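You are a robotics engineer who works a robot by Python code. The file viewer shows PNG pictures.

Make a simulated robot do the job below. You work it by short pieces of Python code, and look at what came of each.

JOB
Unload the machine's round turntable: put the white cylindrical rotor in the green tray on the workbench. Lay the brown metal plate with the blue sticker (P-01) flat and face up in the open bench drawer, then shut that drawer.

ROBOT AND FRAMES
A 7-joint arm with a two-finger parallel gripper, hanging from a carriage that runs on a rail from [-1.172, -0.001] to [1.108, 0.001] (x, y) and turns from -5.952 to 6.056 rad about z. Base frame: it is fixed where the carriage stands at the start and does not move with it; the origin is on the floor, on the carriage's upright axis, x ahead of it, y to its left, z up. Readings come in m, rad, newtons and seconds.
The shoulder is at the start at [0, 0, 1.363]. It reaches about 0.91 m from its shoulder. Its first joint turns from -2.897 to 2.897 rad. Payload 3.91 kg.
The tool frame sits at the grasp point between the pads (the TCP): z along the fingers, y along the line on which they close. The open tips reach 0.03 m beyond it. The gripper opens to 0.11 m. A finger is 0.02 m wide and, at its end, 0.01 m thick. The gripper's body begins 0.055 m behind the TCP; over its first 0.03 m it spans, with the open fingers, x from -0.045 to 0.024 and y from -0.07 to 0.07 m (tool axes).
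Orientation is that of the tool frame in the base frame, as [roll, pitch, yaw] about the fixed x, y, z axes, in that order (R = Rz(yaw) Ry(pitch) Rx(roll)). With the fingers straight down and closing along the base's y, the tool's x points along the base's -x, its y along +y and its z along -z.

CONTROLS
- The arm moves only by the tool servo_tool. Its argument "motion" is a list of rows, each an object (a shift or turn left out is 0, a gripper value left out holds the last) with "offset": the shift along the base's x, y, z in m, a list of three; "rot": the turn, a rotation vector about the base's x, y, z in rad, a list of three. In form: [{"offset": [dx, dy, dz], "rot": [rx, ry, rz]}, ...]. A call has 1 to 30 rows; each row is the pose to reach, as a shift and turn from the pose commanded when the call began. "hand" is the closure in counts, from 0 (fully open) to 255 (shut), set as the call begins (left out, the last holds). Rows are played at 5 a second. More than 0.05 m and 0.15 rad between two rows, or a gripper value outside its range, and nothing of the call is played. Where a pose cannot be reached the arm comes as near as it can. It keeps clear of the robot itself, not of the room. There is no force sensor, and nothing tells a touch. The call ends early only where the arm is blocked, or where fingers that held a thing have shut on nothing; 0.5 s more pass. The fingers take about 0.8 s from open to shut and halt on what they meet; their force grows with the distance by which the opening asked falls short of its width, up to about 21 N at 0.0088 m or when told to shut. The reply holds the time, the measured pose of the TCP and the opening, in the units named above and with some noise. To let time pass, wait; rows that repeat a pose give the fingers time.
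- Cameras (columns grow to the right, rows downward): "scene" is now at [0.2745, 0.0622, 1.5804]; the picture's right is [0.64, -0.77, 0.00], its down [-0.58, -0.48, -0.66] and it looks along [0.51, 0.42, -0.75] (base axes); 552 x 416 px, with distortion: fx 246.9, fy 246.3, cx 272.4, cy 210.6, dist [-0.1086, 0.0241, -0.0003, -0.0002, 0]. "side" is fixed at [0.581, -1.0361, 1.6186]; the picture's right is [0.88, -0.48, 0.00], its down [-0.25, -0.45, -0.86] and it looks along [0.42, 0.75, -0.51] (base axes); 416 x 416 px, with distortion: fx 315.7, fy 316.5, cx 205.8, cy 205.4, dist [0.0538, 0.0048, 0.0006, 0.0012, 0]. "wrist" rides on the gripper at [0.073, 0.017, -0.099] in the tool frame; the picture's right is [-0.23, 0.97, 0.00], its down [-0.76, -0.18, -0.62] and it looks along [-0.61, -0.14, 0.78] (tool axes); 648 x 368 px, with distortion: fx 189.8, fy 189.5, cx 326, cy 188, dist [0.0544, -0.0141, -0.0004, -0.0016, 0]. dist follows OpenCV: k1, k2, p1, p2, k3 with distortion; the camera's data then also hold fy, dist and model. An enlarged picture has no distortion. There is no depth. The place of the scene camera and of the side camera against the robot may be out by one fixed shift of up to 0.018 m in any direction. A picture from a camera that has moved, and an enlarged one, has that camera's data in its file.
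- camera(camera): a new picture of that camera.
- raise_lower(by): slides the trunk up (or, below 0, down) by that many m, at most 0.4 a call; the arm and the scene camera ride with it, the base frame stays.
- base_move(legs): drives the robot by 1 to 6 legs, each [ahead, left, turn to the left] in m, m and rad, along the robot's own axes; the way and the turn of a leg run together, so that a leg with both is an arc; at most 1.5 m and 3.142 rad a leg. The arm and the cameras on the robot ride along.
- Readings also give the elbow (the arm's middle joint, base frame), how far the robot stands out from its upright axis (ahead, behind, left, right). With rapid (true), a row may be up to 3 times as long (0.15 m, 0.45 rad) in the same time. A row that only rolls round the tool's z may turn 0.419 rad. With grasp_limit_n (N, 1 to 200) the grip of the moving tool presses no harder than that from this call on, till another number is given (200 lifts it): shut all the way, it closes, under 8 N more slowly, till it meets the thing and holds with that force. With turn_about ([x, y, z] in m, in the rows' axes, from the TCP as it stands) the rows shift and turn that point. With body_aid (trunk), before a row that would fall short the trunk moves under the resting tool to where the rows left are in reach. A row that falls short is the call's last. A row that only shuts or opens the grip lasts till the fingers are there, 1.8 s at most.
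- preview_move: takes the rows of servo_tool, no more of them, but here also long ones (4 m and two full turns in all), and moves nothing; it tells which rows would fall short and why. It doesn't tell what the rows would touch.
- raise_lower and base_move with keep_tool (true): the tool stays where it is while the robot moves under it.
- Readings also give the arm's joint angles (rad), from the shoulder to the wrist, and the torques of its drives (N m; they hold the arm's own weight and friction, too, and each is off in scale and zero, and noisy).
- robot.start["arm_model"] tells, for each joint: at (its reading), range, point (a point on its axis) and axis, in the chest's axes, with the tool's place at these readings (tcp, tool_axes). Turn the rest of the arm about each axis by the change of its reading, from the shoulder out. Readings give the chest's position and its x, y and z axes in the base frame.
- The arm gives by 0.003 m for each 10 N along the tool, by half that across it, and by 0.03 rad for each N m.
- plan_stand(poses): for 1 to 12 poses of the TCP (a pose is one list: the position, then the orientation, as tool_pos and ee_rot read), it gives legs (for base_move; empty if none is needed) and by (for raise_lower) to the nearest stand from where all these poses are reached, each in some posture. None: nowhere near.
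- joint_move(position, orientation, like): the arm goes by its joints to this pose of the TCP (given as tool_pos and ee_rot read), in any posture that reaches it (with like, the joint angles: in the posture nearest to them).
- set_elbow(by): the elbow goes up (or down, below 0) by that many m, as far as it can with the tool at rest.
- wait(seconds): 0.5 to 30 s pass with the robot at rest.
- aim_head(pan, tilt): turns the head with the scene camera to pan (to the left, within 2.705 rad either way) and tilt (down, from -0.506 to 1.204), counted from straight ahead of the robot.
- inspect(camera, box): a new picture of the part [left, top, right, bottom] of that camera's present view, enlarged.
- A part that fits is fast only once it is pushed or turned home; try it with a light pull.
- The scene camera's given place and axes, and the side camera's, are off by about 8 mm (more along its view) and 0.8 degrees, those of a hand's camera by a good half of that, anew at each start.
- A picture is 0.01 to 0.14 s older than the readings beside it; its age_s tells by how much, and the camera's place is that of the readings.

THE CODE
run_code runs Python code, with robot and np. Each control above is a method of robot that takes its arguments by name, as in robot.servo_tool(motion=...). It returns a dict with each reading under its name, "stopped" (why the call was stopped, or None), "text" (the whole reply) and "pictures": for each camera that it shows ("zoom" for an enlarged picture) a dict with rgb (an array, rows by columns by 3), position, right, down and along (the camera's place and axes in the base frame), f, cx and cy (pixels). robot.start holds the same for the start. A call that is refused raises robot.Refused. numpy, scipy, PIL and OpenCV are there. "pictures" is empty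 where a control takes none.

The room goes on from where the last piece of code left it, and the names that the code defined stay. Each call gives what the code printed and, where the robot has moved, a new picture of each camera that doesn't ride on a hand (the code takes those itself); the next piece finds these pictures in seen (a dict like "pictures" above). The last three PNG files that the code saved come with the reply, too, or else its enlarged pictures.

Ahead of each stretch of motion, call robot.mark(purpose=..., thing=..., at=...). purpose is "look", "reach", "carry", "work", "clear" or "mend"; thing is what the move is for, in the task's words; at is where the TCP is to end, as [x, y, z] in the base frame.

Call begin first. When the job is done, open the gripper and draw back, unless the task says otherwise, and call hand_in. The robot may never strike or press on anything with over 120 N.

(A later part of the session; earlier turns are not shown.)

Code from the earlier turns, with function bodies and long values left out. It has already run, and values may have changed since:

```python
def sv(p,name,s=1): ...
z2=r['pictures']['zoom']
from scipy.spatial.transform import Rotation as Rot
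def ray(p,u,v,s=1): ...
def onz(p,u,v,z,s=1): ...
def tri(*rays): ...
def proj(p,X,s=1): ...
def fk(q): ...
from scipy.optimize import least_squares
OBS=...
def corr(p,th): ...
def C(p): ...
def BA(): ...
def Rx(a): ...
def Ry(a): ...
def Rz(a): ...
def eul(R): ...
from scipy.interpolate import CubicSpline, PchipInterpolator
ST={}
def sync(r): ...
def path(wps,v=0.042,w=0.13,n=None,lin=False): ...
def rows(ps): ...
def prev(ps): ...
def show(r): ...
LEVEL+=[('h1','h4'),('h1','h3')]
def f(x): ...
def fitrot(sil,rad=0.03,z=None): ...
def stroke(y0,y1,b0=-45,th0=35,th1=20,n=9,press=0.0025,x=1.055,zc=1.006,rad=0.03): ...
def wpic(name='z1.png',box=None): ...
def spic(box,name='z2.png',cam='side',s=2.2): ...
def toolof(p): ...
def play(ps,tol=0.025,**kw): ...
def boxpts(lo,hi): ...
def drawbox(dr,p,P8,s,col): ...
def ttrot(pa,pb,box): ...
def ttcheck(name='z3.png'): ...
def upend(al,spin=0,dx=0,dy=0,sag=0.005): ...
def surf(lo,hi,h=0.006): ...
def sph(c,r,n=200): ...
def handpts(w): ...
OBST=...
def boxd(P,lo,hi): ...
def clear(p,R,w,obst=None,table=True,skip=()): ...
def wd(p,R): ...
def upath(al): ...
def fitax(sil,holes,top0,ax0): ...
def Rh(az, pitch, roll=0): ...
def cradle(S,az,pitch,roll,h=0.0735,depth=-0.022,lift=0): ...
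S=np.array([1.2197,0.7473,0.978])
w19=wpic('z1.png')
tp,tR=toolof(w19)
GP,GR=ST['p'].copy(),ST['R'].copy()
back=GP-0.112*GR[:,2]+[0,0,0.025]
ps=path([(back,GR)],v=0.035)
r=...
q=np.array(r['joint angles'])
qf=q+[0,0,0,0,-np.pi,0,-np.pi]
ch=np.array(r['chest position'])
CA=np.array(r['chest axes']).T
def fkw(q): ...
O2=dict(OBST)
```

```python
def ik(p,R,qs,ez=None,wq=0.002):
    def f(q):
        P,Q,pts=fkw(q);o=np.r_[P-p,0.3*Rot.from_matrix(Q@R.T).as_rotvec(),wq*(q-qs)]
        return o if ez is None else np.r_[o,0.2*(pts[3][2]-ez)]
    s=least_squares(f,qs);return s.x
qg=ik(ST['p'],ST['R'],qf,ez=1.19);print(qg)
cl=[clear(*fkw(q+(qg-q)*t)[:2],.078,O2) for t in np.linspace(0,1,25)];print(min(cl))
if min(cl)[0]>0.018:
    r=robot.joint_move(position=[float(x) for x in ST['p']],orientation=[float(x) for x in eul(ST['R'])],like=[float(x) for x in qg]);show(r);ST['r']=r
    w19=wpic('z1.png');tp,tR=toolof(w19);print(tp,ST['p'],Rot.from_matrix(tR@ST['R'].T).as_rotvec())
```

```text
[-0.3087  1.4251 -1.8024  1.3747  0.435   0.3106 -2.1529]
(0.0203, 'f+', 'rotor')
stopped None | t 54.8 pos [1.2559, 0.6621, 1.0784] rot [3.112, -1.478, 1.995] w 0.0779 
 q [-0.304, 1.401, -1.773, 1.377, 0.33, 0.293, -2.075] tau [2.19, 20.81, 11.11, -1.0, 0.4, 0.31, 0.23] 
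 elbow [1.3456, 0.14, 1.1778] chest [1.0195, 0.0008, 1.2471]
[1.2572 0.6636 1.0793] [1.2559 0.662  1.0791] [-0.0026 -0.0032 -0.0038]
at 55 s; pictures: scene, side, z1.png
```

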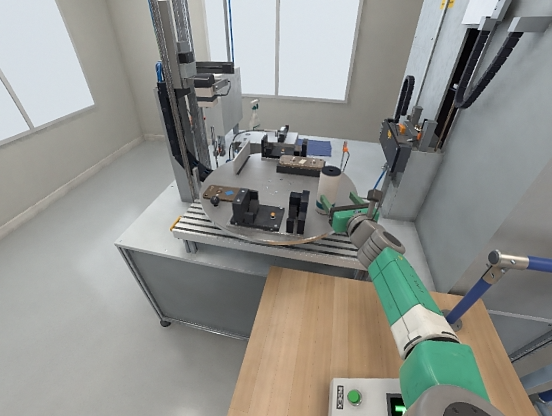

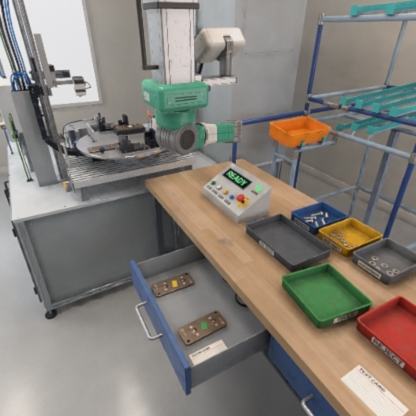

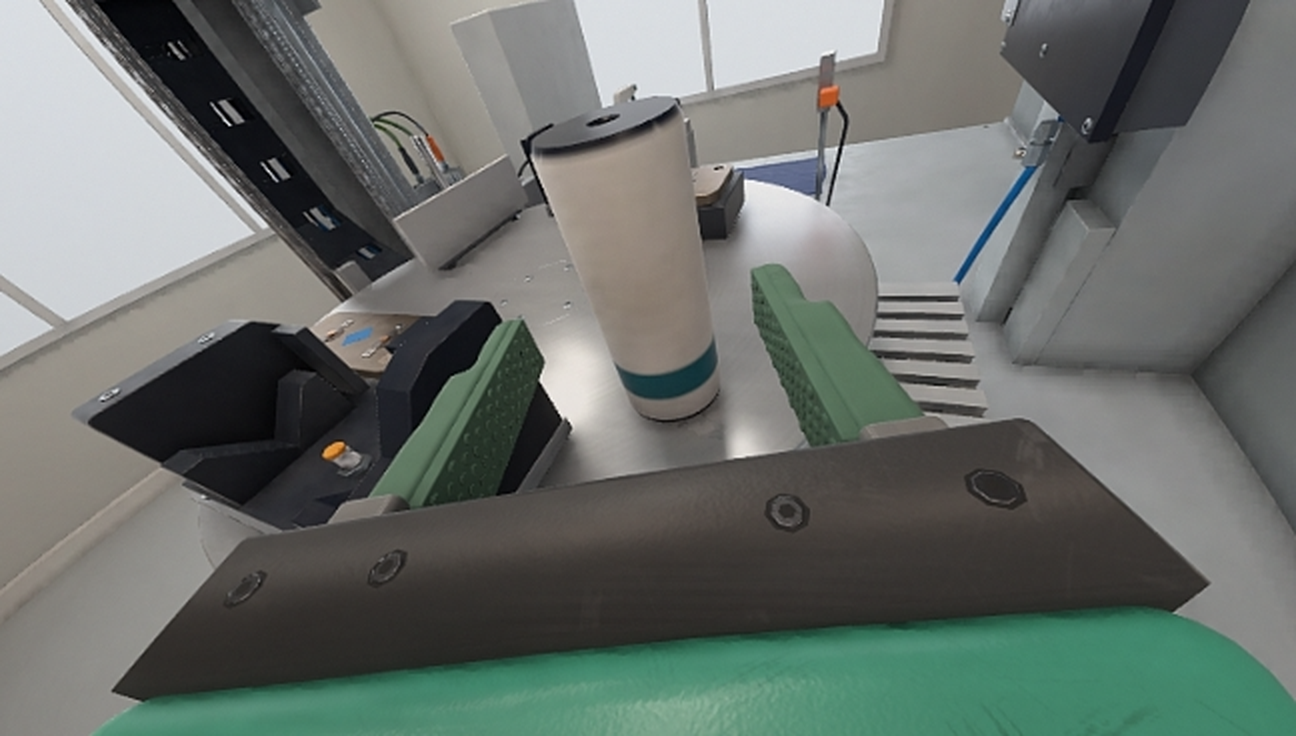

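```python
PIV=S+0.028*(Rz(113)@np.array([0,-1.,0]))
def tip(ro,dyaw,lift,piv=PIV):
    M=Rz(113+dyaw)@Rx(ro)@Rz(-113)
    return piv+M@(GP-PIV)+[0,0,lift],M@GR
CT=GR.T@(S+[0,0,0.0735]-GP)   # rotor centre in the tool frame
def carry(c,az,ro=66,up=0):
    R=Rz(az)@Ry(-up)@Rx(ro)@Rz(-113)@GR
    return np.array(c)-R@CT,R
ps=path([(GP,GR)],v=0.03)
tp_=[tip(ro,-13*ro/52,np.interp(ro,[0,18,32,42,52],[0,0.0005,.003,.005,.007])) for ro in (2,6,12,18,24,30,35,40,44,48,51,52)]
cw=[carry((1.30,0.74,1.12),98,66,10),carry((1.45,0.45,1.16),75,66,12),carry((1.54,0.1,1.14),50,66,12),carry((1.48,-0.3,1.06),20,66,12),carry((1.33,-0.56,0.97),-5,62,4),carry((1.31,-0.57,0.875),-7,52,0),carry((1.32,-0.50,0.875),-7,0,0)]
print([wd(*x) for x in tp_+cw]);print(min(clear(p,R,.06) for p,R in tp_))
ok=prev([ps[-1]]+tp_[::2]+cw)
robot.mark(purpose='reach',thing='white cylindrical rotor',at=[float(x) for x in GP])
if ok:
    r=play(ps)
    w19=wpic('z1.png');tp,tR=toolof(w19);print(tp,ST['p'],Rot.from_matrix(tR@ST['R'].T).as_rotvec())
```

```text
[0.6643, 0.6661, 0.6689, 0.6718, 0.6745, 0.6772, 0.6793, 0.6813, 0.6828, 0.6842, 0.6851, 0.6854, 0.6605, 0.4923, 0.437, 0.5227, 0.6355, 0.6742, 0.6106]
(0.0133, 'body', 'table')
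preview: every row is in reach
stopped None | t 56.2 pos [1.2132, 0.7632, 1.045] rot [3.132, -1.48, 1.984] w 0.0779 
 q [-0.672, 1.326, -1.714, 0.909, 0.29, 0.4, -2.037] tau [1.91, 24.28, 9.57, -0.7, 0.58, 0.13, 0.14] 
 elbow [1.2671, 0.2417, 1.1562] chest [1.0196, 0.0006, 1.2471]
  joints allow a turn about the tool's z of : [5.411, -1.571]
 err [ 0.0009 -0.0015  0.0007] [-0.0029 -0.0022  0.0022]
[1.2139 0.7628 1.0438] [1.2123 0.7647 1.0443] [-0.0019 -0.0033  0.0039]
at 56 s; pictures: scene, side, z1.png
```

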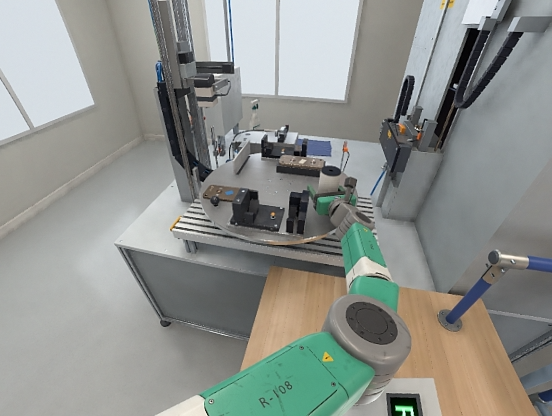

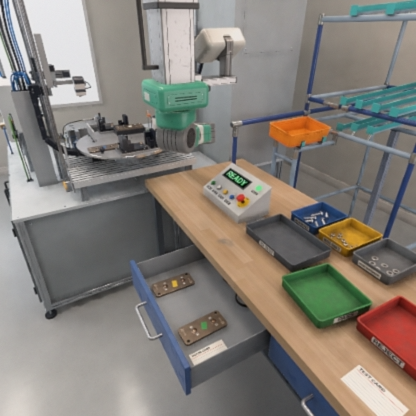

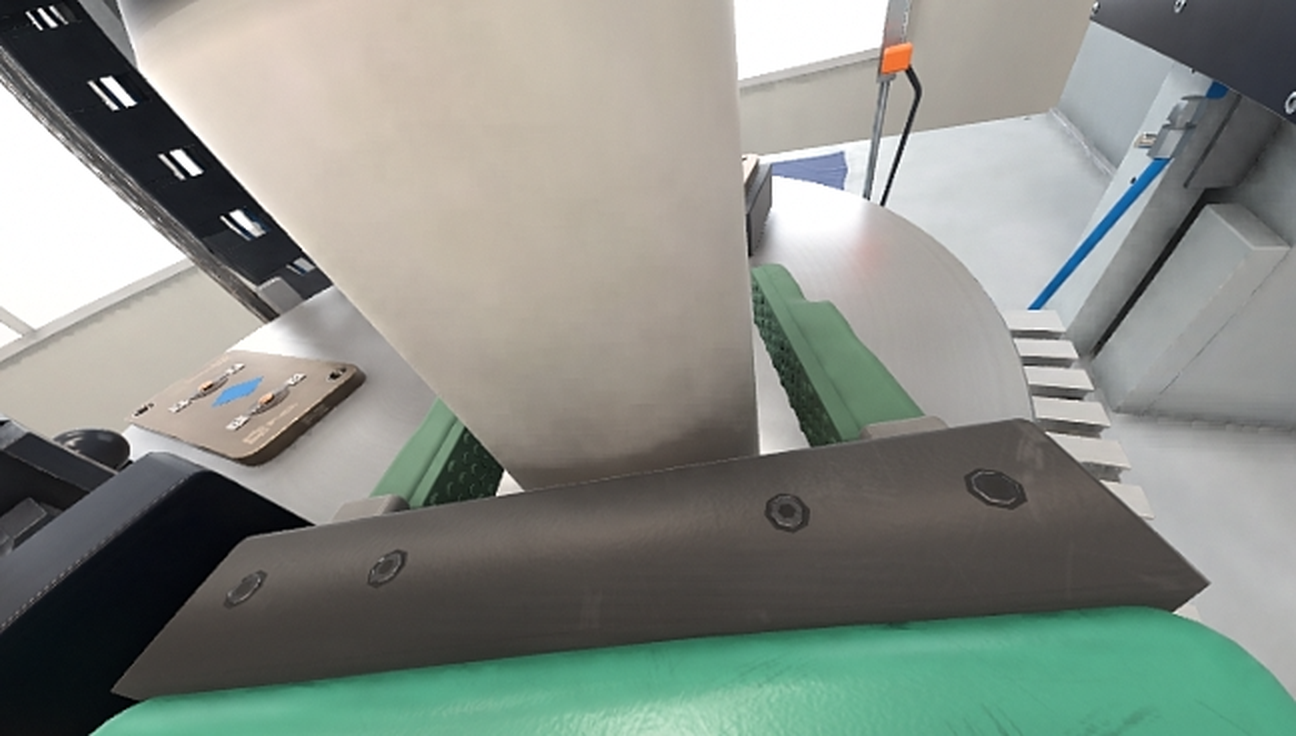

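```python
ST['p']=ST['p']+np.array([0.0012,-0.0014,0])
r=play([(GP,GR)],hand=255)
w20=wpic('z3.png')
tp_=[tip(ro,-13*ro/54,np.interp(ro,[0,18,32,42,54],[0,0.0,.002,.0035,.006])) for ro in (2,6,12,18,24,30,36,41,46,50,53,54)]
robot.mark(purpose='carry',thing='white cylindrical rotor',at=[float(x) for x in tp_[-1][0]])
r=play(tp_)
w21=wpic('z1.png');tp,tR=toolof(w21);print(tp,ST['p'],Rot.from_matrix(tR@ST['R'].T).as_rotvec())
b4=spic([295,155,387,224],'z2.png','scene',2)
```

```text
stopped None | t 57.1 pos [1.2121, 0.7631, 1.046] rot [3.134, -1.479, 1.982] w 0.0598 
 q [-0.679, 1.326, -1.712, 0.901, 0.288, 0.403, -2.035] tau [0.78, 25.89, 9.98, -0.78, 0.73, -0.08, 0.19] 
 elbow [1.2639, 0.2451, 1.1561] chest [1.0197, -0.0003, 1.2467]
  joints allow a turn about the tool's z of : [5.411, -1.571]
 err [-0.0002 -0.0016  0.0017] [-0.0039 -0.0024  0.0022]
stopped None | t 60.0 pos [1.279, 0.7824, 1.0416] rot [-1.623, -0.602, 0.274] w 0.0598 
 q [-0.787, 1.34, -1.81, 0.611, 0.627, 0.489, -1.244] tau [0.2, 33.77, 10.58, -1.21, 0.57, 1.85, -0.48] 
 elbow [1.2378, 0.2673, 1.1559] chest [1.0185, -0.0003, 1.2487]
  joints allow a turn about the tool's z of : [4.363, -2.094]
 err [ 0.0002 -0.0009 -0.004 ] [ 0.0022  0.0251 -0.0019]
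[1.28   0.7844 1.0393] [1.2788 0.7833 1.0456] [ 0.002   0.0251 -0.    ]
at 60 s; pictures: scene, side, z3.png, z1.png, z2.png
```

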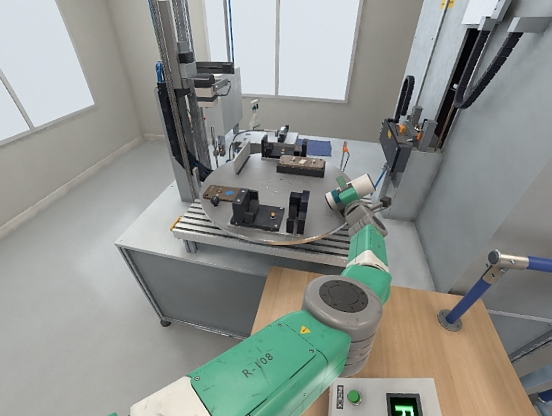

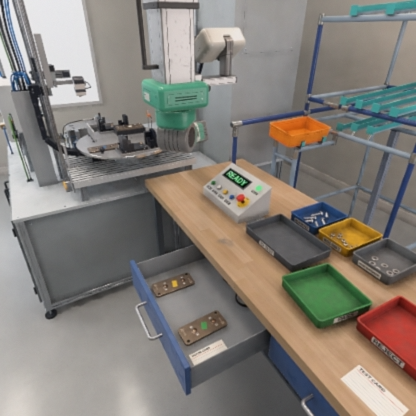

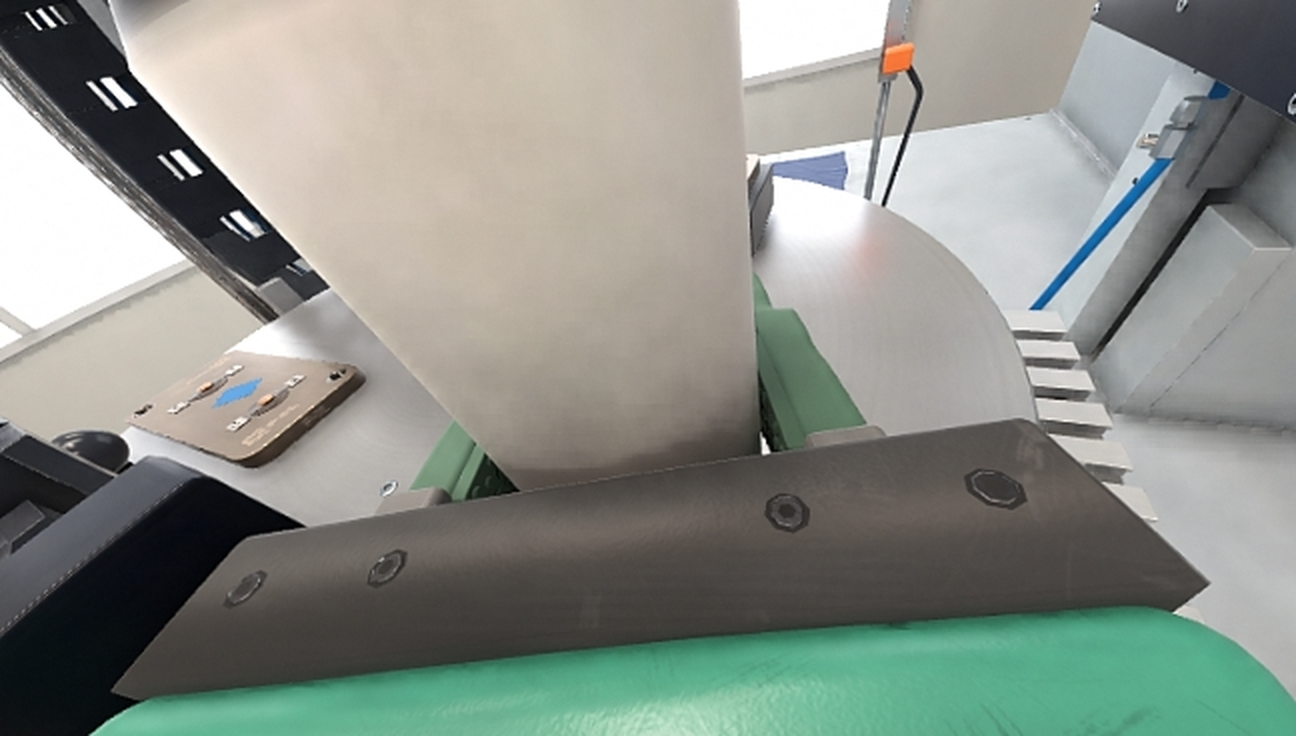

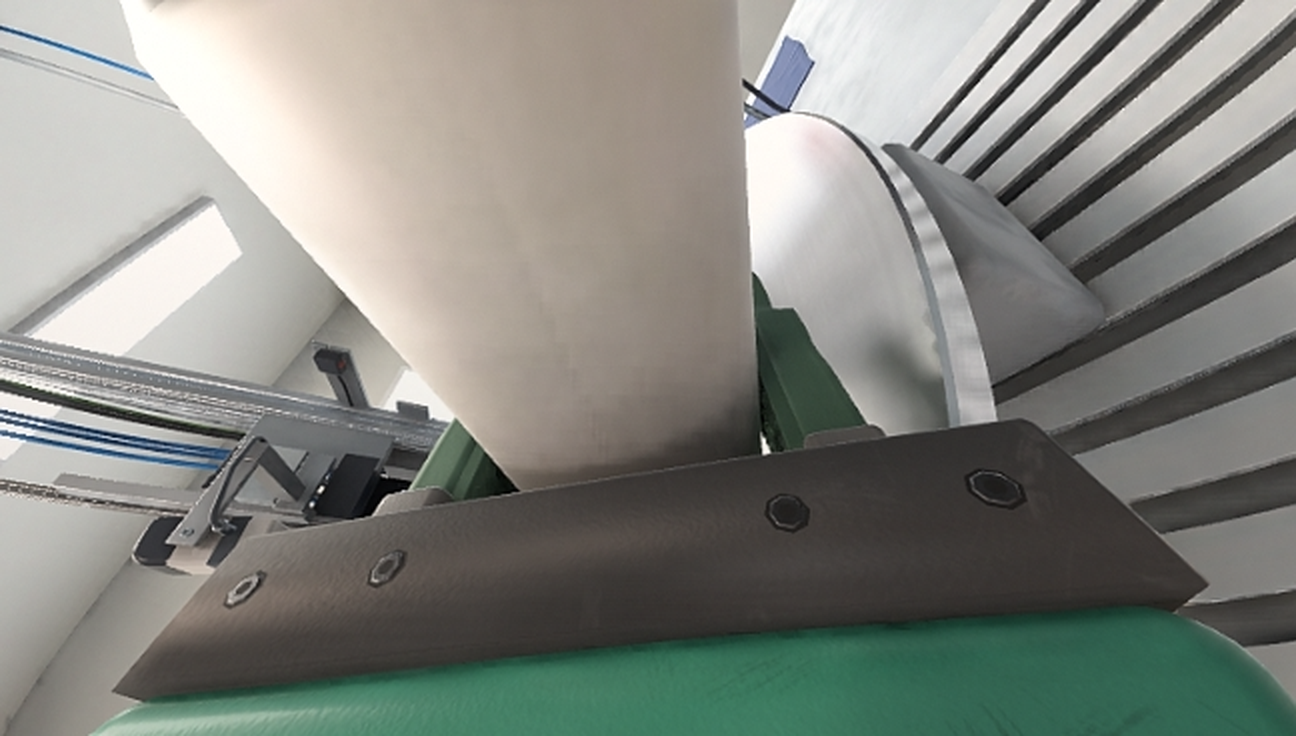

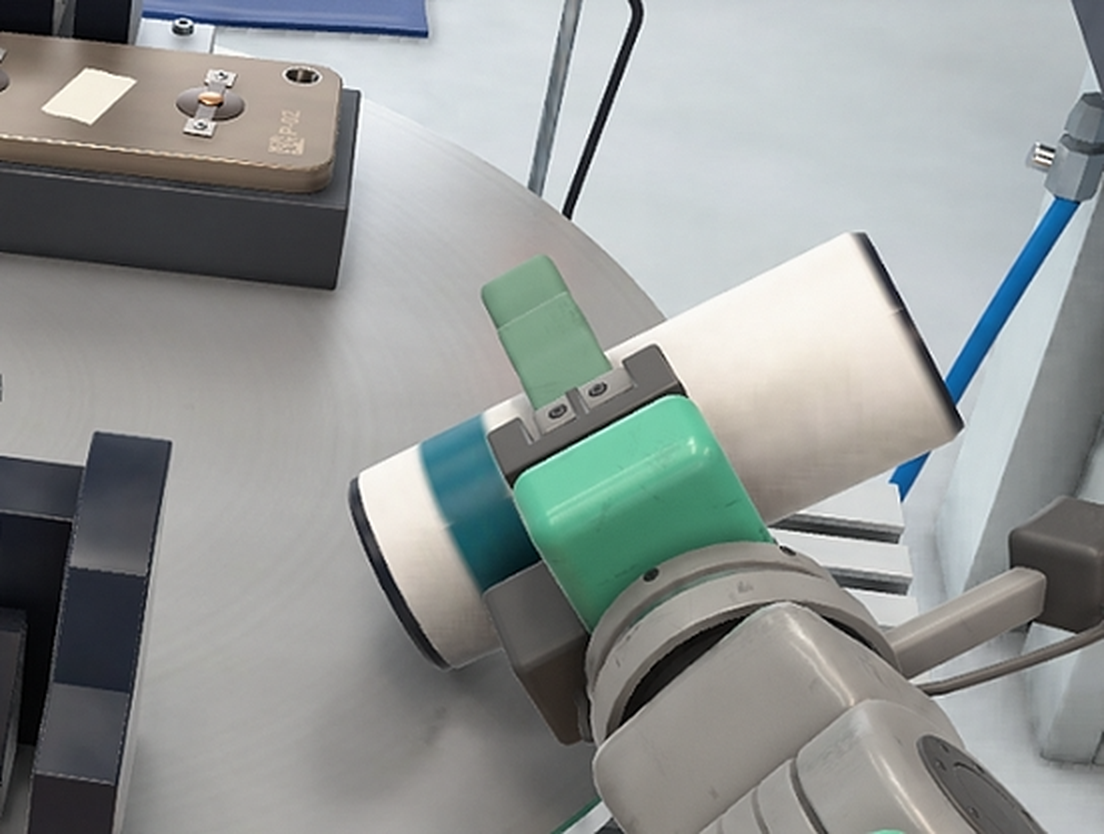

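```python
ps=[tip(ro,-13,l) for ro,l in [(55,.009),(56,.012),(57,.015),(57.5,.018),(58,.021)]]
r=play(ps)
w22=wpic('z1.png');tp,tR=toolof(w22);print(tp,ST['p'],Rot.from_matrix(tR@ST['R'].T).as_rotvec())
b4=spic([295,155,387,224],'z2.png','scene',2)
```

```text
stopped None | t 62.2 pos [1.2813, 0.7849, 1.059] rot [-1.632, -0.556, 0.278] w 0.0598 
 q [-0.789, 1.381, -1.833, 0.614, 0.623, 0.478, -1.154] tau [2.34, 48.46, 17.58, -3.55, 2.57, 3.09, -0.04] 
 elbow [1.2394, 0.272, 1.1705] chest [1.018, -0.0024, 1.2487]
  joints allow a turn about the tool's z of : [4.363, -2.094]
 err [-0.0017  0.0008  0.0011] [-0.0056 -0.0015 -0.0029]
[1.2814 0.7865 1.0587] [1.283  0.7841 1.0579] [-0.0037 -0.0025 -0.0043]
at 62 s; pictures: scene, side, z1.png, z2.png
```

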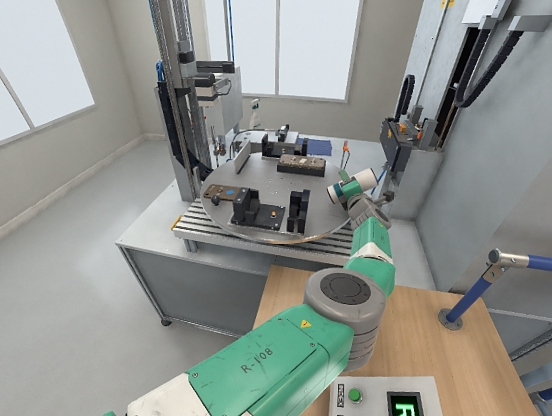

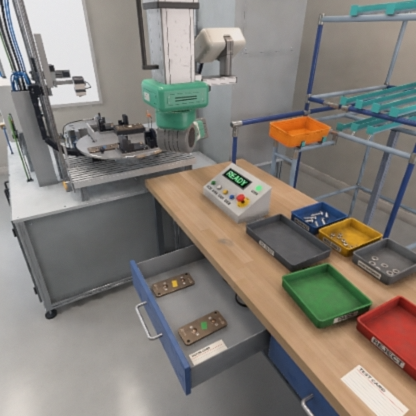

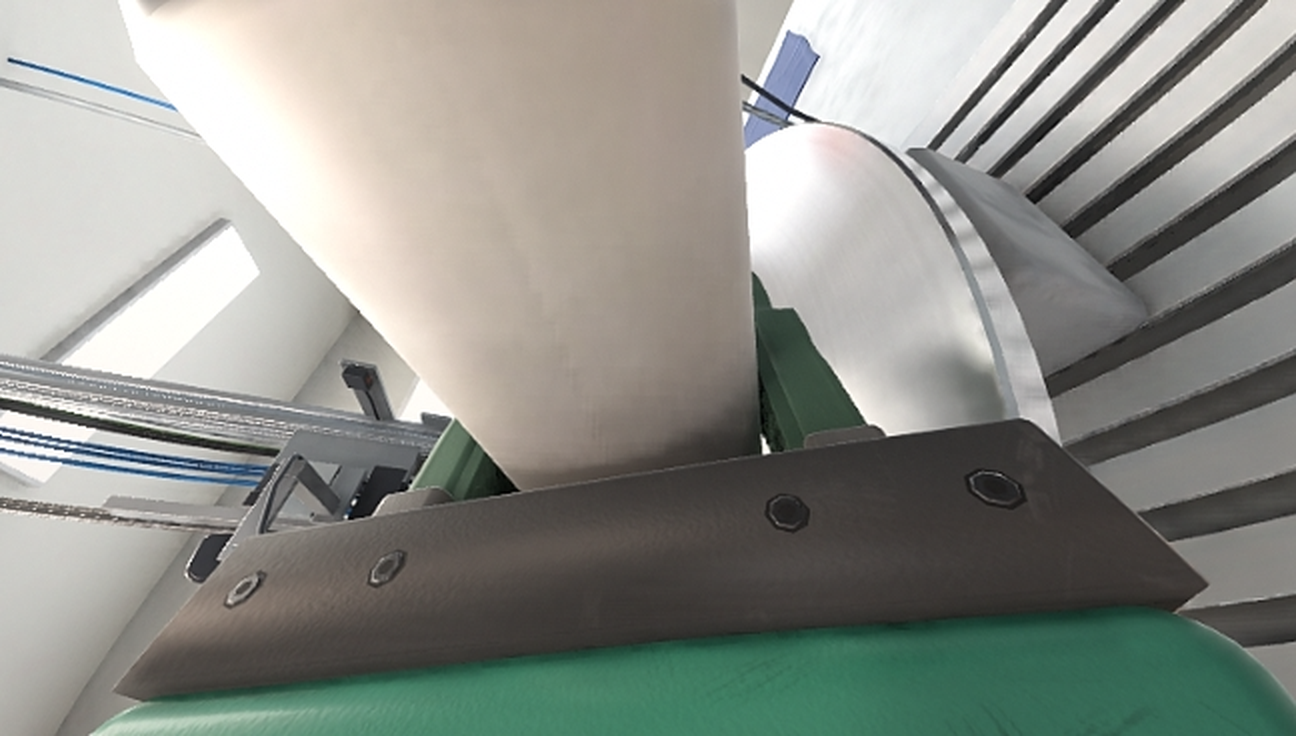

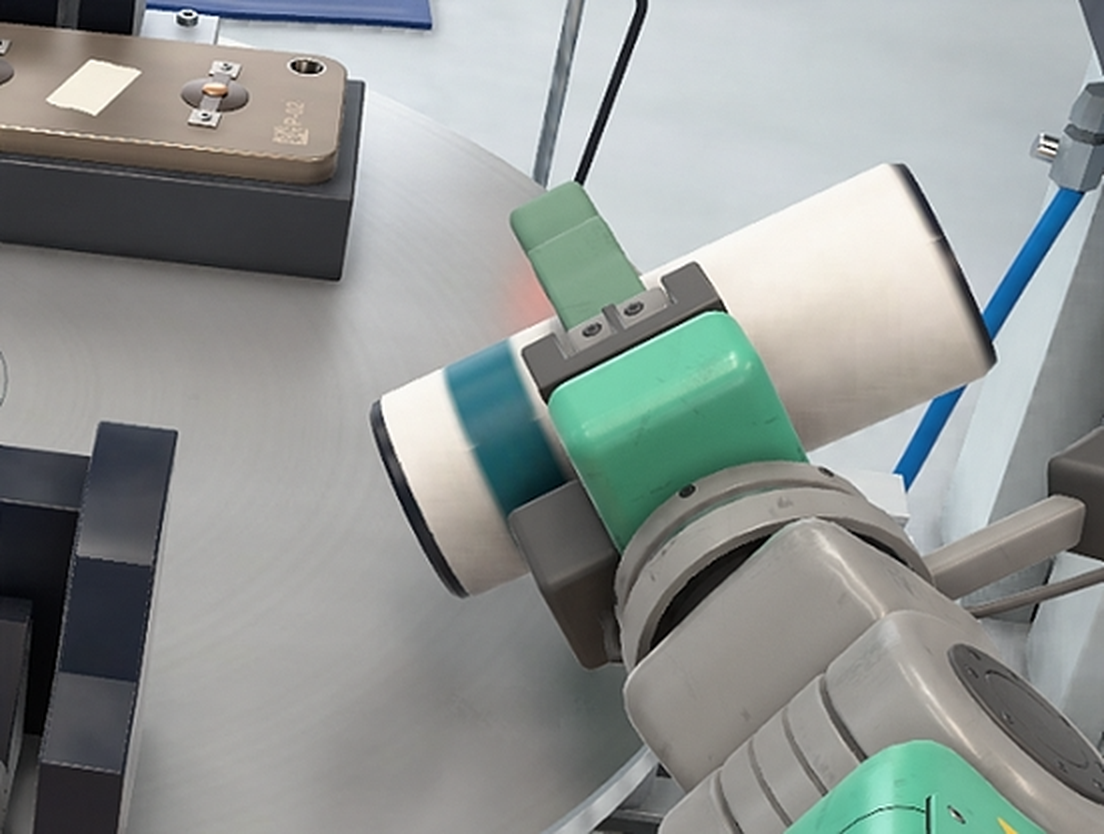

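```python
robot.mark(purpose='look',thing='green tray',at=[float(x) for x in ST['p']])
r=robot.aim_head(pan=-1.65,tilt=1.0);show(r)
t1=robot.camera(camera='scene')['pictures']['scene'];t1['cam']='scene'
uv=proj(C(t1),[1.295,-0.545,0.82])[0];print(uv)
t2=spic([int(uv[0]-80),int(uv[1]-60),int(uv[0]+80),int(uv[1]+60)],'z1.png','scene',2)
t3=spic([272,246,382,356],'z2.png')
uv=proj(C(t1),[0.93,-0.25,0.66])[0];print(uv)
t4=spic([int(uv[0]-120),int(uv[1]-90),int(uv[0]+120),min(416,int(uv[1]+90))],'z3.png','scene',2)
```

```text
stopped None | t 65.5 pos [1.2812, 0.7864, 1.0589] rot [-1.632, -0.556, 0.277] w 0.0598 
 q [-0.791, 1.381, -1.833, 0.609, 0.623, 0.48, -1.152] tau [1.85, 48.48, 17.45, -3.65, 2.49, 3.12, 0.02] 
 elbow [1.2394, 0.272, 1.1705] chest [1.0181, -0.0022, 1.2488]
[227.2245 200.7892]
[351.2394 298.8254]
at 65 s; pictures: scene, side, z1.png, z2.png, z3.png
```

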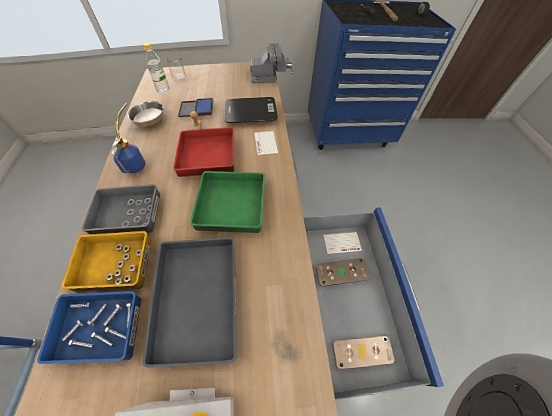

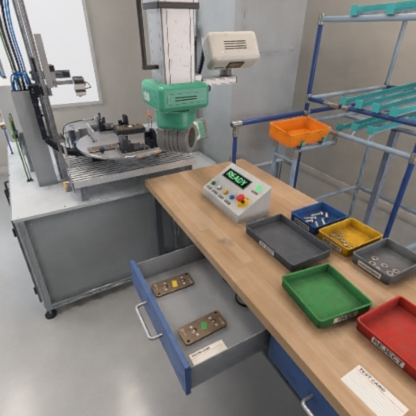

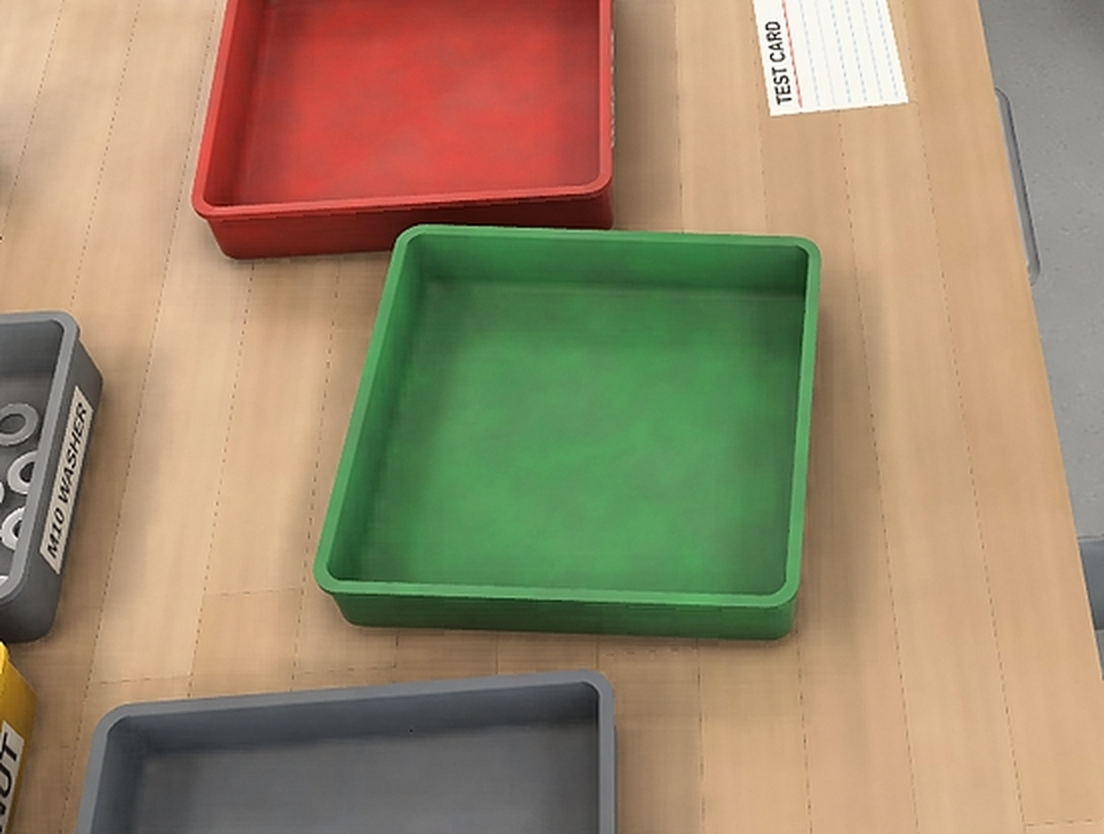

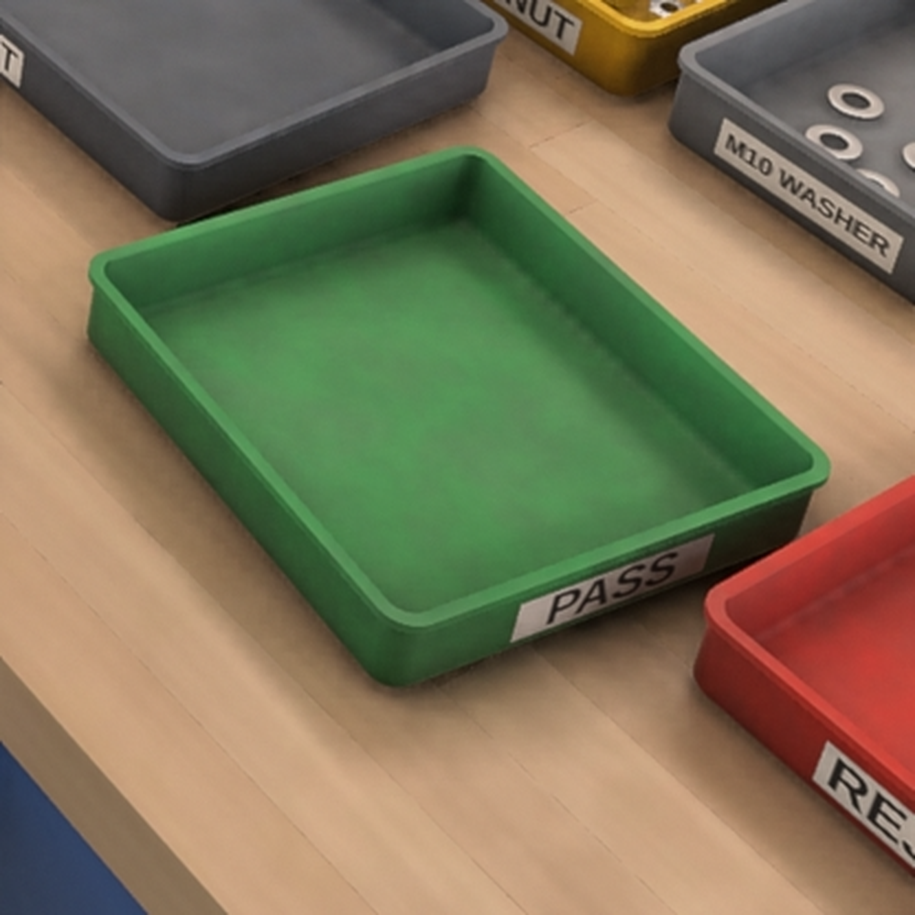

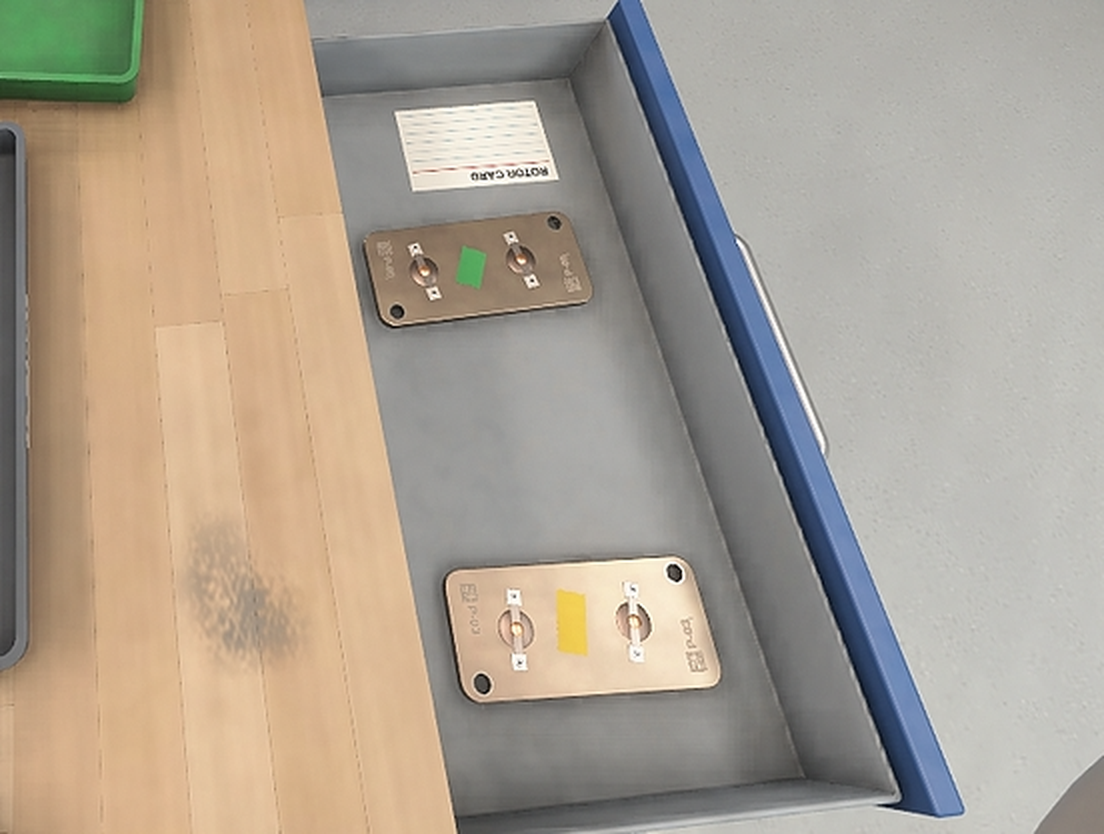

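```python
OBS['gst'].append((t4,471,267,2));OBS['ghole'].append((t4,397,312,2));OBS['card'].append((t4,413,192,2));OBS['yst'].append((t4,572,623,2));OBS['plank'].append((t4,157,328,2))
OBS['dfront2']=[(t4,932,816,2),(z2,36,56,1)];OBS['yhole']=[(t4,674,573,2),(z2,101,145,1)]
LEVEL+=[('gst','yst'),('dfront','dfront2')]
TH,PTS=BA()
for n in ('gst','yst','ghole','card','plank','dfront','dfront2','bc1','h4','holeL'): print(n,PTS[n])
T2,T3=C(t2),C(t3)
edges=[(T2,2,[(450,226,'y-'),(790,237,'y-'),(820,275,'x-'),(801,580,'x-'),(760,607,'y+'),(360,592,'y+'),(318,555,'x+'),(393,255,'x+')]),
       (T3,2.2,[(125,246,'y+'),(440,152,'y+'),(510,172,'x+'),(815,444,'x+'),(795,487,'y-'),(440,621,'y-'),(365,606,'x-'),(100,290,'x-')])]
def f(x):
    out=[]
    for p,s,l in edges:
        for u,v,k in l:
            q=Rz(-x[3])@(onz(p,u,v,x[2],s)-x[:3]);i='xy'.index(k[0]);out.append(q[i]*(1 if k[1]=='+' else -1)-x[4+i])
    return out
s=least_squares(f,[1.29,-.54,.836,-7,.1,.1]);print('tray',s.x,s.fun.round(4));TR=s.x
print('tray bottom',tri(ray(T2,788,633,2),ray(T3,88,335,2.2)))
print('grey tray corner',tri(ray(T2,607,677,2),ray(T3,180,165,2.2)),'red',tri(ray(T2,606,188,2),ray(T3,705,598,2.2)))
o,d=ray(T2,620,291,2);o=Rz(-TR[3])@(o-TR[:3]);d=Rz(-TR[3])@d;print('floor edge',o+d*(-TR[5]+.007-o[1])/d[1])
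```

```text
cost 24.084464964137116 [-0.      0.0017  0.0039  0.0069 -0.0042 -0.0003 -0.      0.0024  0.0022
  0.0059  0.0067 -0.0025  0.0051 -0.0009  0.0143  0.0088  0.0038  0.0037
 -0.0094 -0.0071 -0.0059]
[]
sd first pt [0.0008 0.0007 0.0012]
gst [ 0.9413 -0.3476  0.6473]
yst [ 0.9335 -0.1005  0.6475]
ghole [ 1.0079 -0.3171  0.647 ]
card [ 0.9726 -0.4205  0.6364]
plank [ 1.1967 -0.2774  0.7969]
dfront [ 0.7988 -0.5268  0.7514]
dfront2 [0.8012 0.0048 0.7514]
bc1 [1.0667 0.6266 0.7966]
h4 [1.0729 0.7295 0.9782]
holeL [0.8177 0.7248 0.988 ]
tray [ 1.2873 -0.5465  0.8379 -7.0477  0.1033  0.1025] [ 0.0003  0.     -0.0004  0.0002  0.0006  0.     -0.0008 -0.0003 -0.0001
 -0.0005 -0.0001  0.0011 -0.0007  0.0004  0.0012 -0.001 ]
tray bottom (array([ 1.2031, -0.4405,  0.8009]), [0.0006, 0.0006])
grey tray corner (array([ 1.2777, -0.4068,  0.8373]), [0.0005, 0.0005]) red (array([ 1.2785, -0.6772,  0.8397]), [0.0017, 0.0017])
floor edge [-0.0007 -0.0955 -0.0364]
at 65 s; pictures: none, as the robot has not moved
```

```python
TRc=np.array([TR[0],TR[1],0]);TRR=Rz(TR[3]);ZF=0.802;AZT=TR[3]
def tw(u,v,z): return TRc+TRR@np.array([u,v,z])
WALL={'u-':((-.104,-.104,.79),(-.095,.104,.839)),'u+':((.095,-.104,.79),(.104,.104,.839)),'v-':((-.104,-.104,.79),(.104,-.095,.839)),'v+':((-.104,.095,.79),(.104,.104,.839)),'floor':((-.22,-.6,.7),(.5,.6,ZF)),'grey':((-.06,.135,.79),(.16,.42,.839)),'red':((0,-.35,.79),(.23,-.11,.84))}
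def tclear(p,R,w): return clear(TRR.T@(p-TRc),TRR.T@R,w,WALL,False)
AT=GR.T@np.array([0,0,1.])  # rotor axis in tool frame
def contact(p,R):
    a=R@AT;ft=p+R@CT-0.0735*a;dn=np.array([0,0,-1.])+a[2]*a;return ft+0.028*dn/np.linalg.norm(dn)
STv=tw(0.012,0.054,ZF);PV=STv+0.028*(TRR@[0,-1,0])
def setdown(ro,ex,lift=0):
    M=Rz(AZT)@Ry(ex)@Rx(ro)@Rz(-113);p,R=PV+M@(GP-PIV),M@GR
    return p+[0,0,ZF-contact(p,R)[2]+lift],R
for ro,ex in [(54,8),(45,7),(30,6),(15,5),(0,4)]: print(ro,tclear(*setdown(ro,ex),.06),wd(*setdown(ro,ex)))
def ramp(N,k):
    i=np.arange(N)+.5;sp=np.sin(np.pi/2*np.minimum(1,np.minimum(i,N-i)/k))**1.5;return np.cumsum(sp)/sp.sum()
def cpath(W,N,k=5):
    W=np.array(W,float);s=np.r_[0,np.cumsum(np.linalg.norm(np.diff(W[:,:3],axis=0),axis=1))];f=PchipInterpolator(s/s[-1],W)
    return [carry(w[:3],*w[3:]) for w in f(ramp(N,k))]
c0=ST['p']+ST['R']@CT
pe,Re=setdown(56,8,0.055);ce=pe+Re@CT;print(c0,ce)
P1=cpath([(*c0,100,58,0),(1.30,0.735,1.115,98,62,4),(1.35,0.62,1.145,92,64,6),(1.41,0.46,1.15,84,64,6)],15,5)
P2=cpath([(1.41,0.46,1.15,84,64,6),(1.48,0.16,1.14,62,64,6),(1.47,-0.17,1.085,35,64,6),(1.37,-0.45,0.99,6,61,0),(*ce,AZT,56,-8)],30,5)
r=ST['r'];ch=np.array(r['chest position']);q=np.array(r['joint angles'])
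for i,(p,R) in enumerate(P1+P2+[setdown(ro,6) for ro in (54,40,27,14,1)]):
    q=ik(p,R,q)
    if i%5==4: print(i,q.round(2),fkw(q)[2][3].round(3),clear(p,R,.06),tclear(p,R,.06))
print(max(np.linalg.norm(a[0]-b[0]) for a,b in zip(P2,P2[1:])))
robot.mark(purpose='carry',thing='white cylindrical rotor',at=[float(x) for x in pe])
if prev(P1+P2+[setdown(ro,6) for ro in (54,40,27,14,1)]):
    r=play(P1)
    w23=wpic('z1.png')
```

```text
54 (0.0091, 'flange', 'u-') 0.6598
45 (0.0136, 'flange', 'u-') 0.6479
30 (0.0183, 'flange', 'u-') 0.6277
15 (0.0176, 'flange', 'u-') 0.6098
0 (0.0128, 'flange', 'u-') 0.595
[1.2922 0.7665 1.0617] [ 1.3057 -0.5682  0.921 ]
4 [-0.47  1.36 -1.63  1.11  0.67  0.25 -1.32] [1.311 0.187 1.172] (0.1024, 'f+', 'table') (0.5098, 'wrist', 'floor')
9 [ 0.04  1.24 -1.56  1.65  0.63  0.04 -1.42] [1.356 0.02  1.135] (0.1271, 'cam', 'pole') (0.4007, 'wrist', 'floor')
14 [ 0.3   1.24 -1.62  1.83  0.63  0.03 -1.42] [ 1.35  -0.068  1.133] (0.1477, 'cam', 'pole') (0.3472, 'wrist', 'floor')
19 [ 0.62  1.25 -1.68  1.99  0.63  0.04 -1.42] [ 1.312 -0.17   1.134] (0.1566, 'f+', 'pole') (0.2945, 'wrist', 'floor')
24 [ 1.16  1.35 -1.82  2.15  0.62  0.18 -1.41] [ 1.186 -0.306  1.162] (0.3265, 'f+', 'pole') (0.2449, 'wrist', 'grey')
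29 [ 1.58  1.46 -1.96  2.07  0.59  0.44 -1.37] [ 1.046 -0.355  1.196] (0.531, 'f-', 'pole') (0.1931, 'wrist', 'grey')
34 [ 1.8   1.47 -2.05  1.8   0.57  0.63 -1.35] [ 0.966 -0.352  1.194] (0.7383, 'f-', 'pole') (0.1455, 'wrist', 'grey')
39 [ 1.92  1.42 -2.13  1.42  0.56  0.73 -1.34] [ 0.927 -0.34   1.175] (0.9462, 'f-', 'pole') (0.0826, 'body', 'v+')
44 [ 1.87  1.37 -2.18  1.1   0.54  0.77 -1.32] [ 0.942 -0.339  1.155] (1.0515, 'body', 'pole') (0.0436, 'body', 'u-')
49 [ 2.07  1.13 -2.02  1.35  0.2   0.49 -2.27] [ 0.893 -0.294  1.083] (0.9783, 'body', 'pole') (0.0153, 'f-', 'v+')
0.04540902588531838
preview: every row is in reach
stopped None | t 69.6 pos [1.4014, 0.4836, 1.1512] rot [-1.502, -0.459, -0.062] w 0.0598 
 q [0.293, 1.169, -1.546, 1.848, -1.599, 0.068, 0.757] tau [2.0, 23.18, 26.35, 7.52, 0.19, -6.12, -0.01] 
 elbow [1.343, -0.0622, 1.1089] chest [1.0184, 0.0002, 1.2476]
  joints allow a turn about the tool's z of : [6.283, -3.491]
 err [-0.0042  0.0039  0.0023] [-0.0045  0.0007 -0.0053]
at 70 s; pictures: scene, side, z1.png
```

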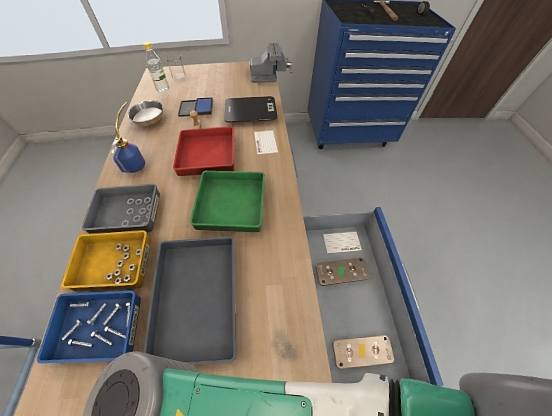

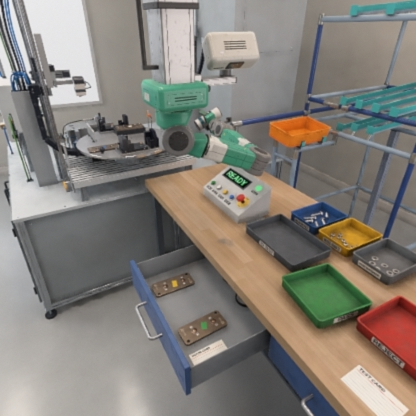

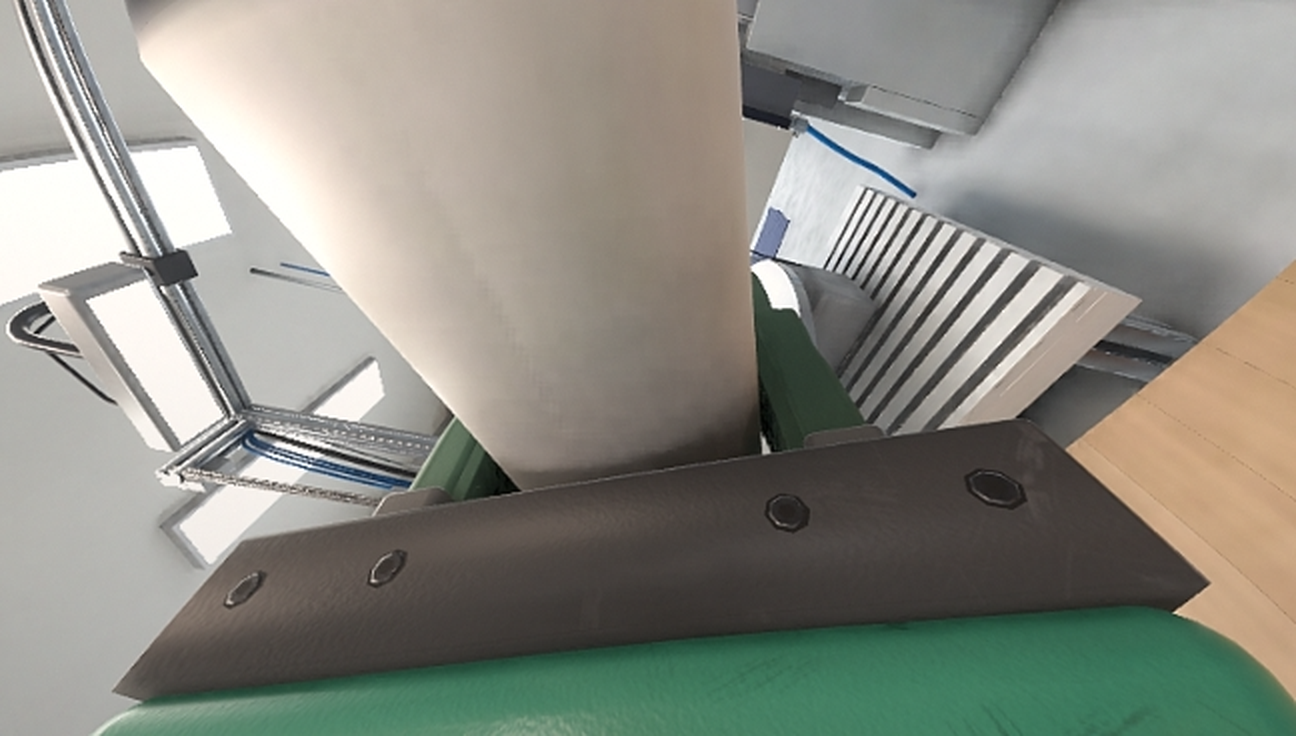

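```python
def simq(ps,q,sub=3):
    out=[];P,Q,_=fkw(q);pp,pR=ST['p'],ST['R'];dP=P-pp;dQ=Q@pR.T
    for p,R in ps:
        for k in range(1,sub+1):
            pt=pp+(p-pp)*k/sub+dP;Rt=dQ@Rot.from_rotvec(Rot.from_matrix(R@pR.T).as_rotvec()*k/sub).as_matrix()@pR
            P,Q,_=fkw(q);J=np.zeros((6,7))
            for j in range(7):
                q2=q.copy();q2[j]+=1e-5;P2_,Q2,_=fkw(q2);J[:,j]=np.r_[P2_-P,.3*Rot.from_matrix(Q2@Q.T).as_rotvec()]/1e-5
            e=np.r_[pt-P,.3*Rot.from_matrix(Rt@Q.T).as_rotvec()]
            q=q+J.T@np.linalg.solve(J@J.T+1e-6*np.eye(6),e)
        out.append(q);pp,pR=p,R
    return np.array(out)
r=ST['r'];ch=np.array(r['chest position']);q=np.array(r['joint angles'])
P2=cpath([(1.41,0.46,1.15,84,64,6),(1.43,0.33,1.13,85,64,1),(1.44,0.12,1.10,80,64,0),(1.43,-0.18,1.05,50,63,0),(1.36,-0.45,0.975,13,60,-3),(*ce,AZT,56,-8)],30,5)
Q=simq(P2+[setdown(ro,6) for ro in (54,40,27,14,1)],q)
for qq in Q[::2]: print(qq.round(2),fkw(qq)[2][3].round(3))
print(max(np.linalg.norm(a[0]-b[0]) for a,b in zip(P2,P2[1:])),max(Rot.from_matrix(a[1]@b[1].T).magnitude() for a,b in zip(P2,P2[1:])),np.abs(np.diff(Q[:30],axis=0)).max(0))
print(min(clear(p,R,.06,{'console':((1.29,-.05,.79),(1.48,.31,.95))}) for p,R in P2))
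prev(P2)
```

```text
[ 0.3   1.17 -1.54  1.85 -1.56  0.08  0.72] [ 1.342 -0.063  1.108]
[ 0.4   1.08 -1.5   1.9  -1.42  0.23  0.52] [ 1.322 -0.091  1.082]
[ 0.62  0.99 -1.48  1.99 -1.29  0.43  0.37] [ 1.284 -0.145  1.056]
[ 0.86  0.91 -1.49  2.05 -1.18  0.61  0.23] [ 1.23  -0.191  1.032]
[ 1.1   0.86 -1.51  2.08 -1.09  0.77  0.12] [ 1.173 -0.225  1.016]
[ 1.32  0.82 -1.53  2.06 -1.01  0.93  0.03] [ 1.118 -0.245  1.007]
[ 1.53  0.8  -1.54  2.04 -0.97  1.03 -0.03] [ 1.065 -0.255  1.002]
[ 1.71  0.79 -1.54  1.99 -0.95  1.08 -0.09] [ 1.019 -0.256  0.998]
[ 1.84  0.78 -1.51  1.9  -0.94  1.1  -0.14] [ 0.987 -0.252  0.996]
[ 1.91  0.77 -1.47  1.79 -0.94  1.12 -0.2 ] [ 0.967 -0.249  0.996]
[ 1.98  0.77 -1.42  1.67 -0.95  1.11 -0.27] [ 0.951 -0.245  0.996]
[ 2.02  0.77 -1.37  1.54 -0.96  1.08 -0.33] [ 0.94  -0.243  0.998]
[ 2.02  0.78 -1.31  1.38 -0.97  1.03 -0.41] [ 0.938 -0.246  1.001]
[ 2.    0.79 -1.26  1.23 -1.    0.95 -0.48] [ 0.94  -0.251  1.005]
[ 1.98  0.8  -1.23  1.15 -1.01  0.91 -0.52] [ 0.943 -0.255  1.009]
[ 1.9   0.74 -1.15  0.96 -0.94  0.97 -0.76] [ 0.968 -0.248  0.995]
[ 2.04  0.65 -1.22  1.22 -1.13  0.88 -1.05] [ 0.947 -0.216  0.972]
[ 2.16  0.54 -1.28  1.38 -1.3   0.83 -1.39] [ 0.94  -0.18   0.949]
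0.04378223239299649 0.10449057686648246 [0.122  0.0467 0.0321 0.0804 0.0786 0.1016 0.1052]
(0.0672, 'body', 'console')
preview: every row is in reach
at 70 s; pictures: scene, side
```

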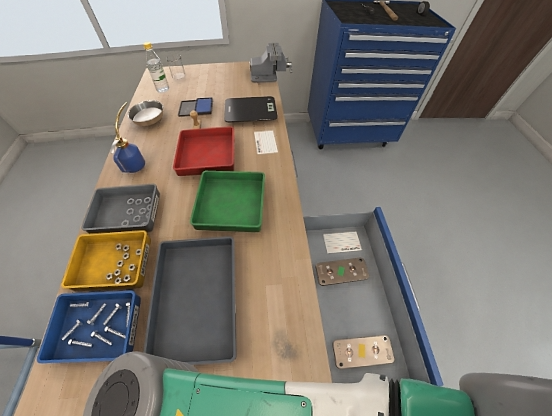

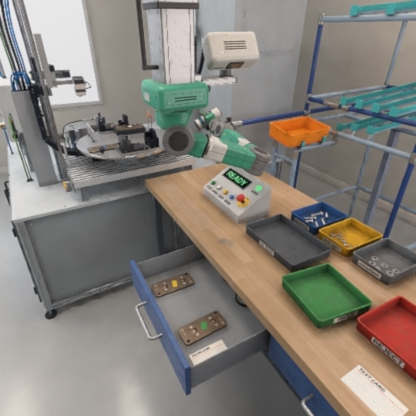

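```python
P2=cpath([(1.41,0.46,1.15,84,64,6),(1.43,0.33,1.135,85,64,2),(1.44,0.12,1.11,79,64,2),(1.43,-0.18,1.06,49,63,2),(1.36,-0.45,0.98,13,60,-2),(*ce,AZT,56,-8)],30,5)
if prev(P2):
    r=play(P2)
    w24=wpic('z1.png');tp,tR=toolof(w24);print(tp,ST['p'],Rot.from_matrix(tR@ST['R'].T).as_rotvec())
    t5=spic([262,206,392,336],'z2.png')
    t6=spic([147,130,307,250],'z3.png','scene',2)
```

```text
preview: every row is in reach
stopped None | t 77.8 pos [1.3248, -0.5606, 0.916] rot [-1.796, -0.567, -1.497] w 0.0597 
 q [1.948, 0.803, -1.197, 1.103, -1.009, 0.918, -0.536] tau [2.46, 31.34, 17.51, 14.05, 5.13, -0.75, 0.02] 
 elbow [0.9545, -0.2578, 1.0142] chest [1.0184, 0.0023, 1.2471]
  joints allow a turn about the tool's z of : [4.363, -2.443]
 err [0.0003 0.004  0.0016] [0.0028 0.0013 0.0002]
[ 1.3244 -0.5627  0.9156] [ 1.3245 -0.5646  0.9144] [ 0.0018 -0.001  -0.0001]
at 78 s; pictures: scene, side, z1.png, z2.png, z3.png
```

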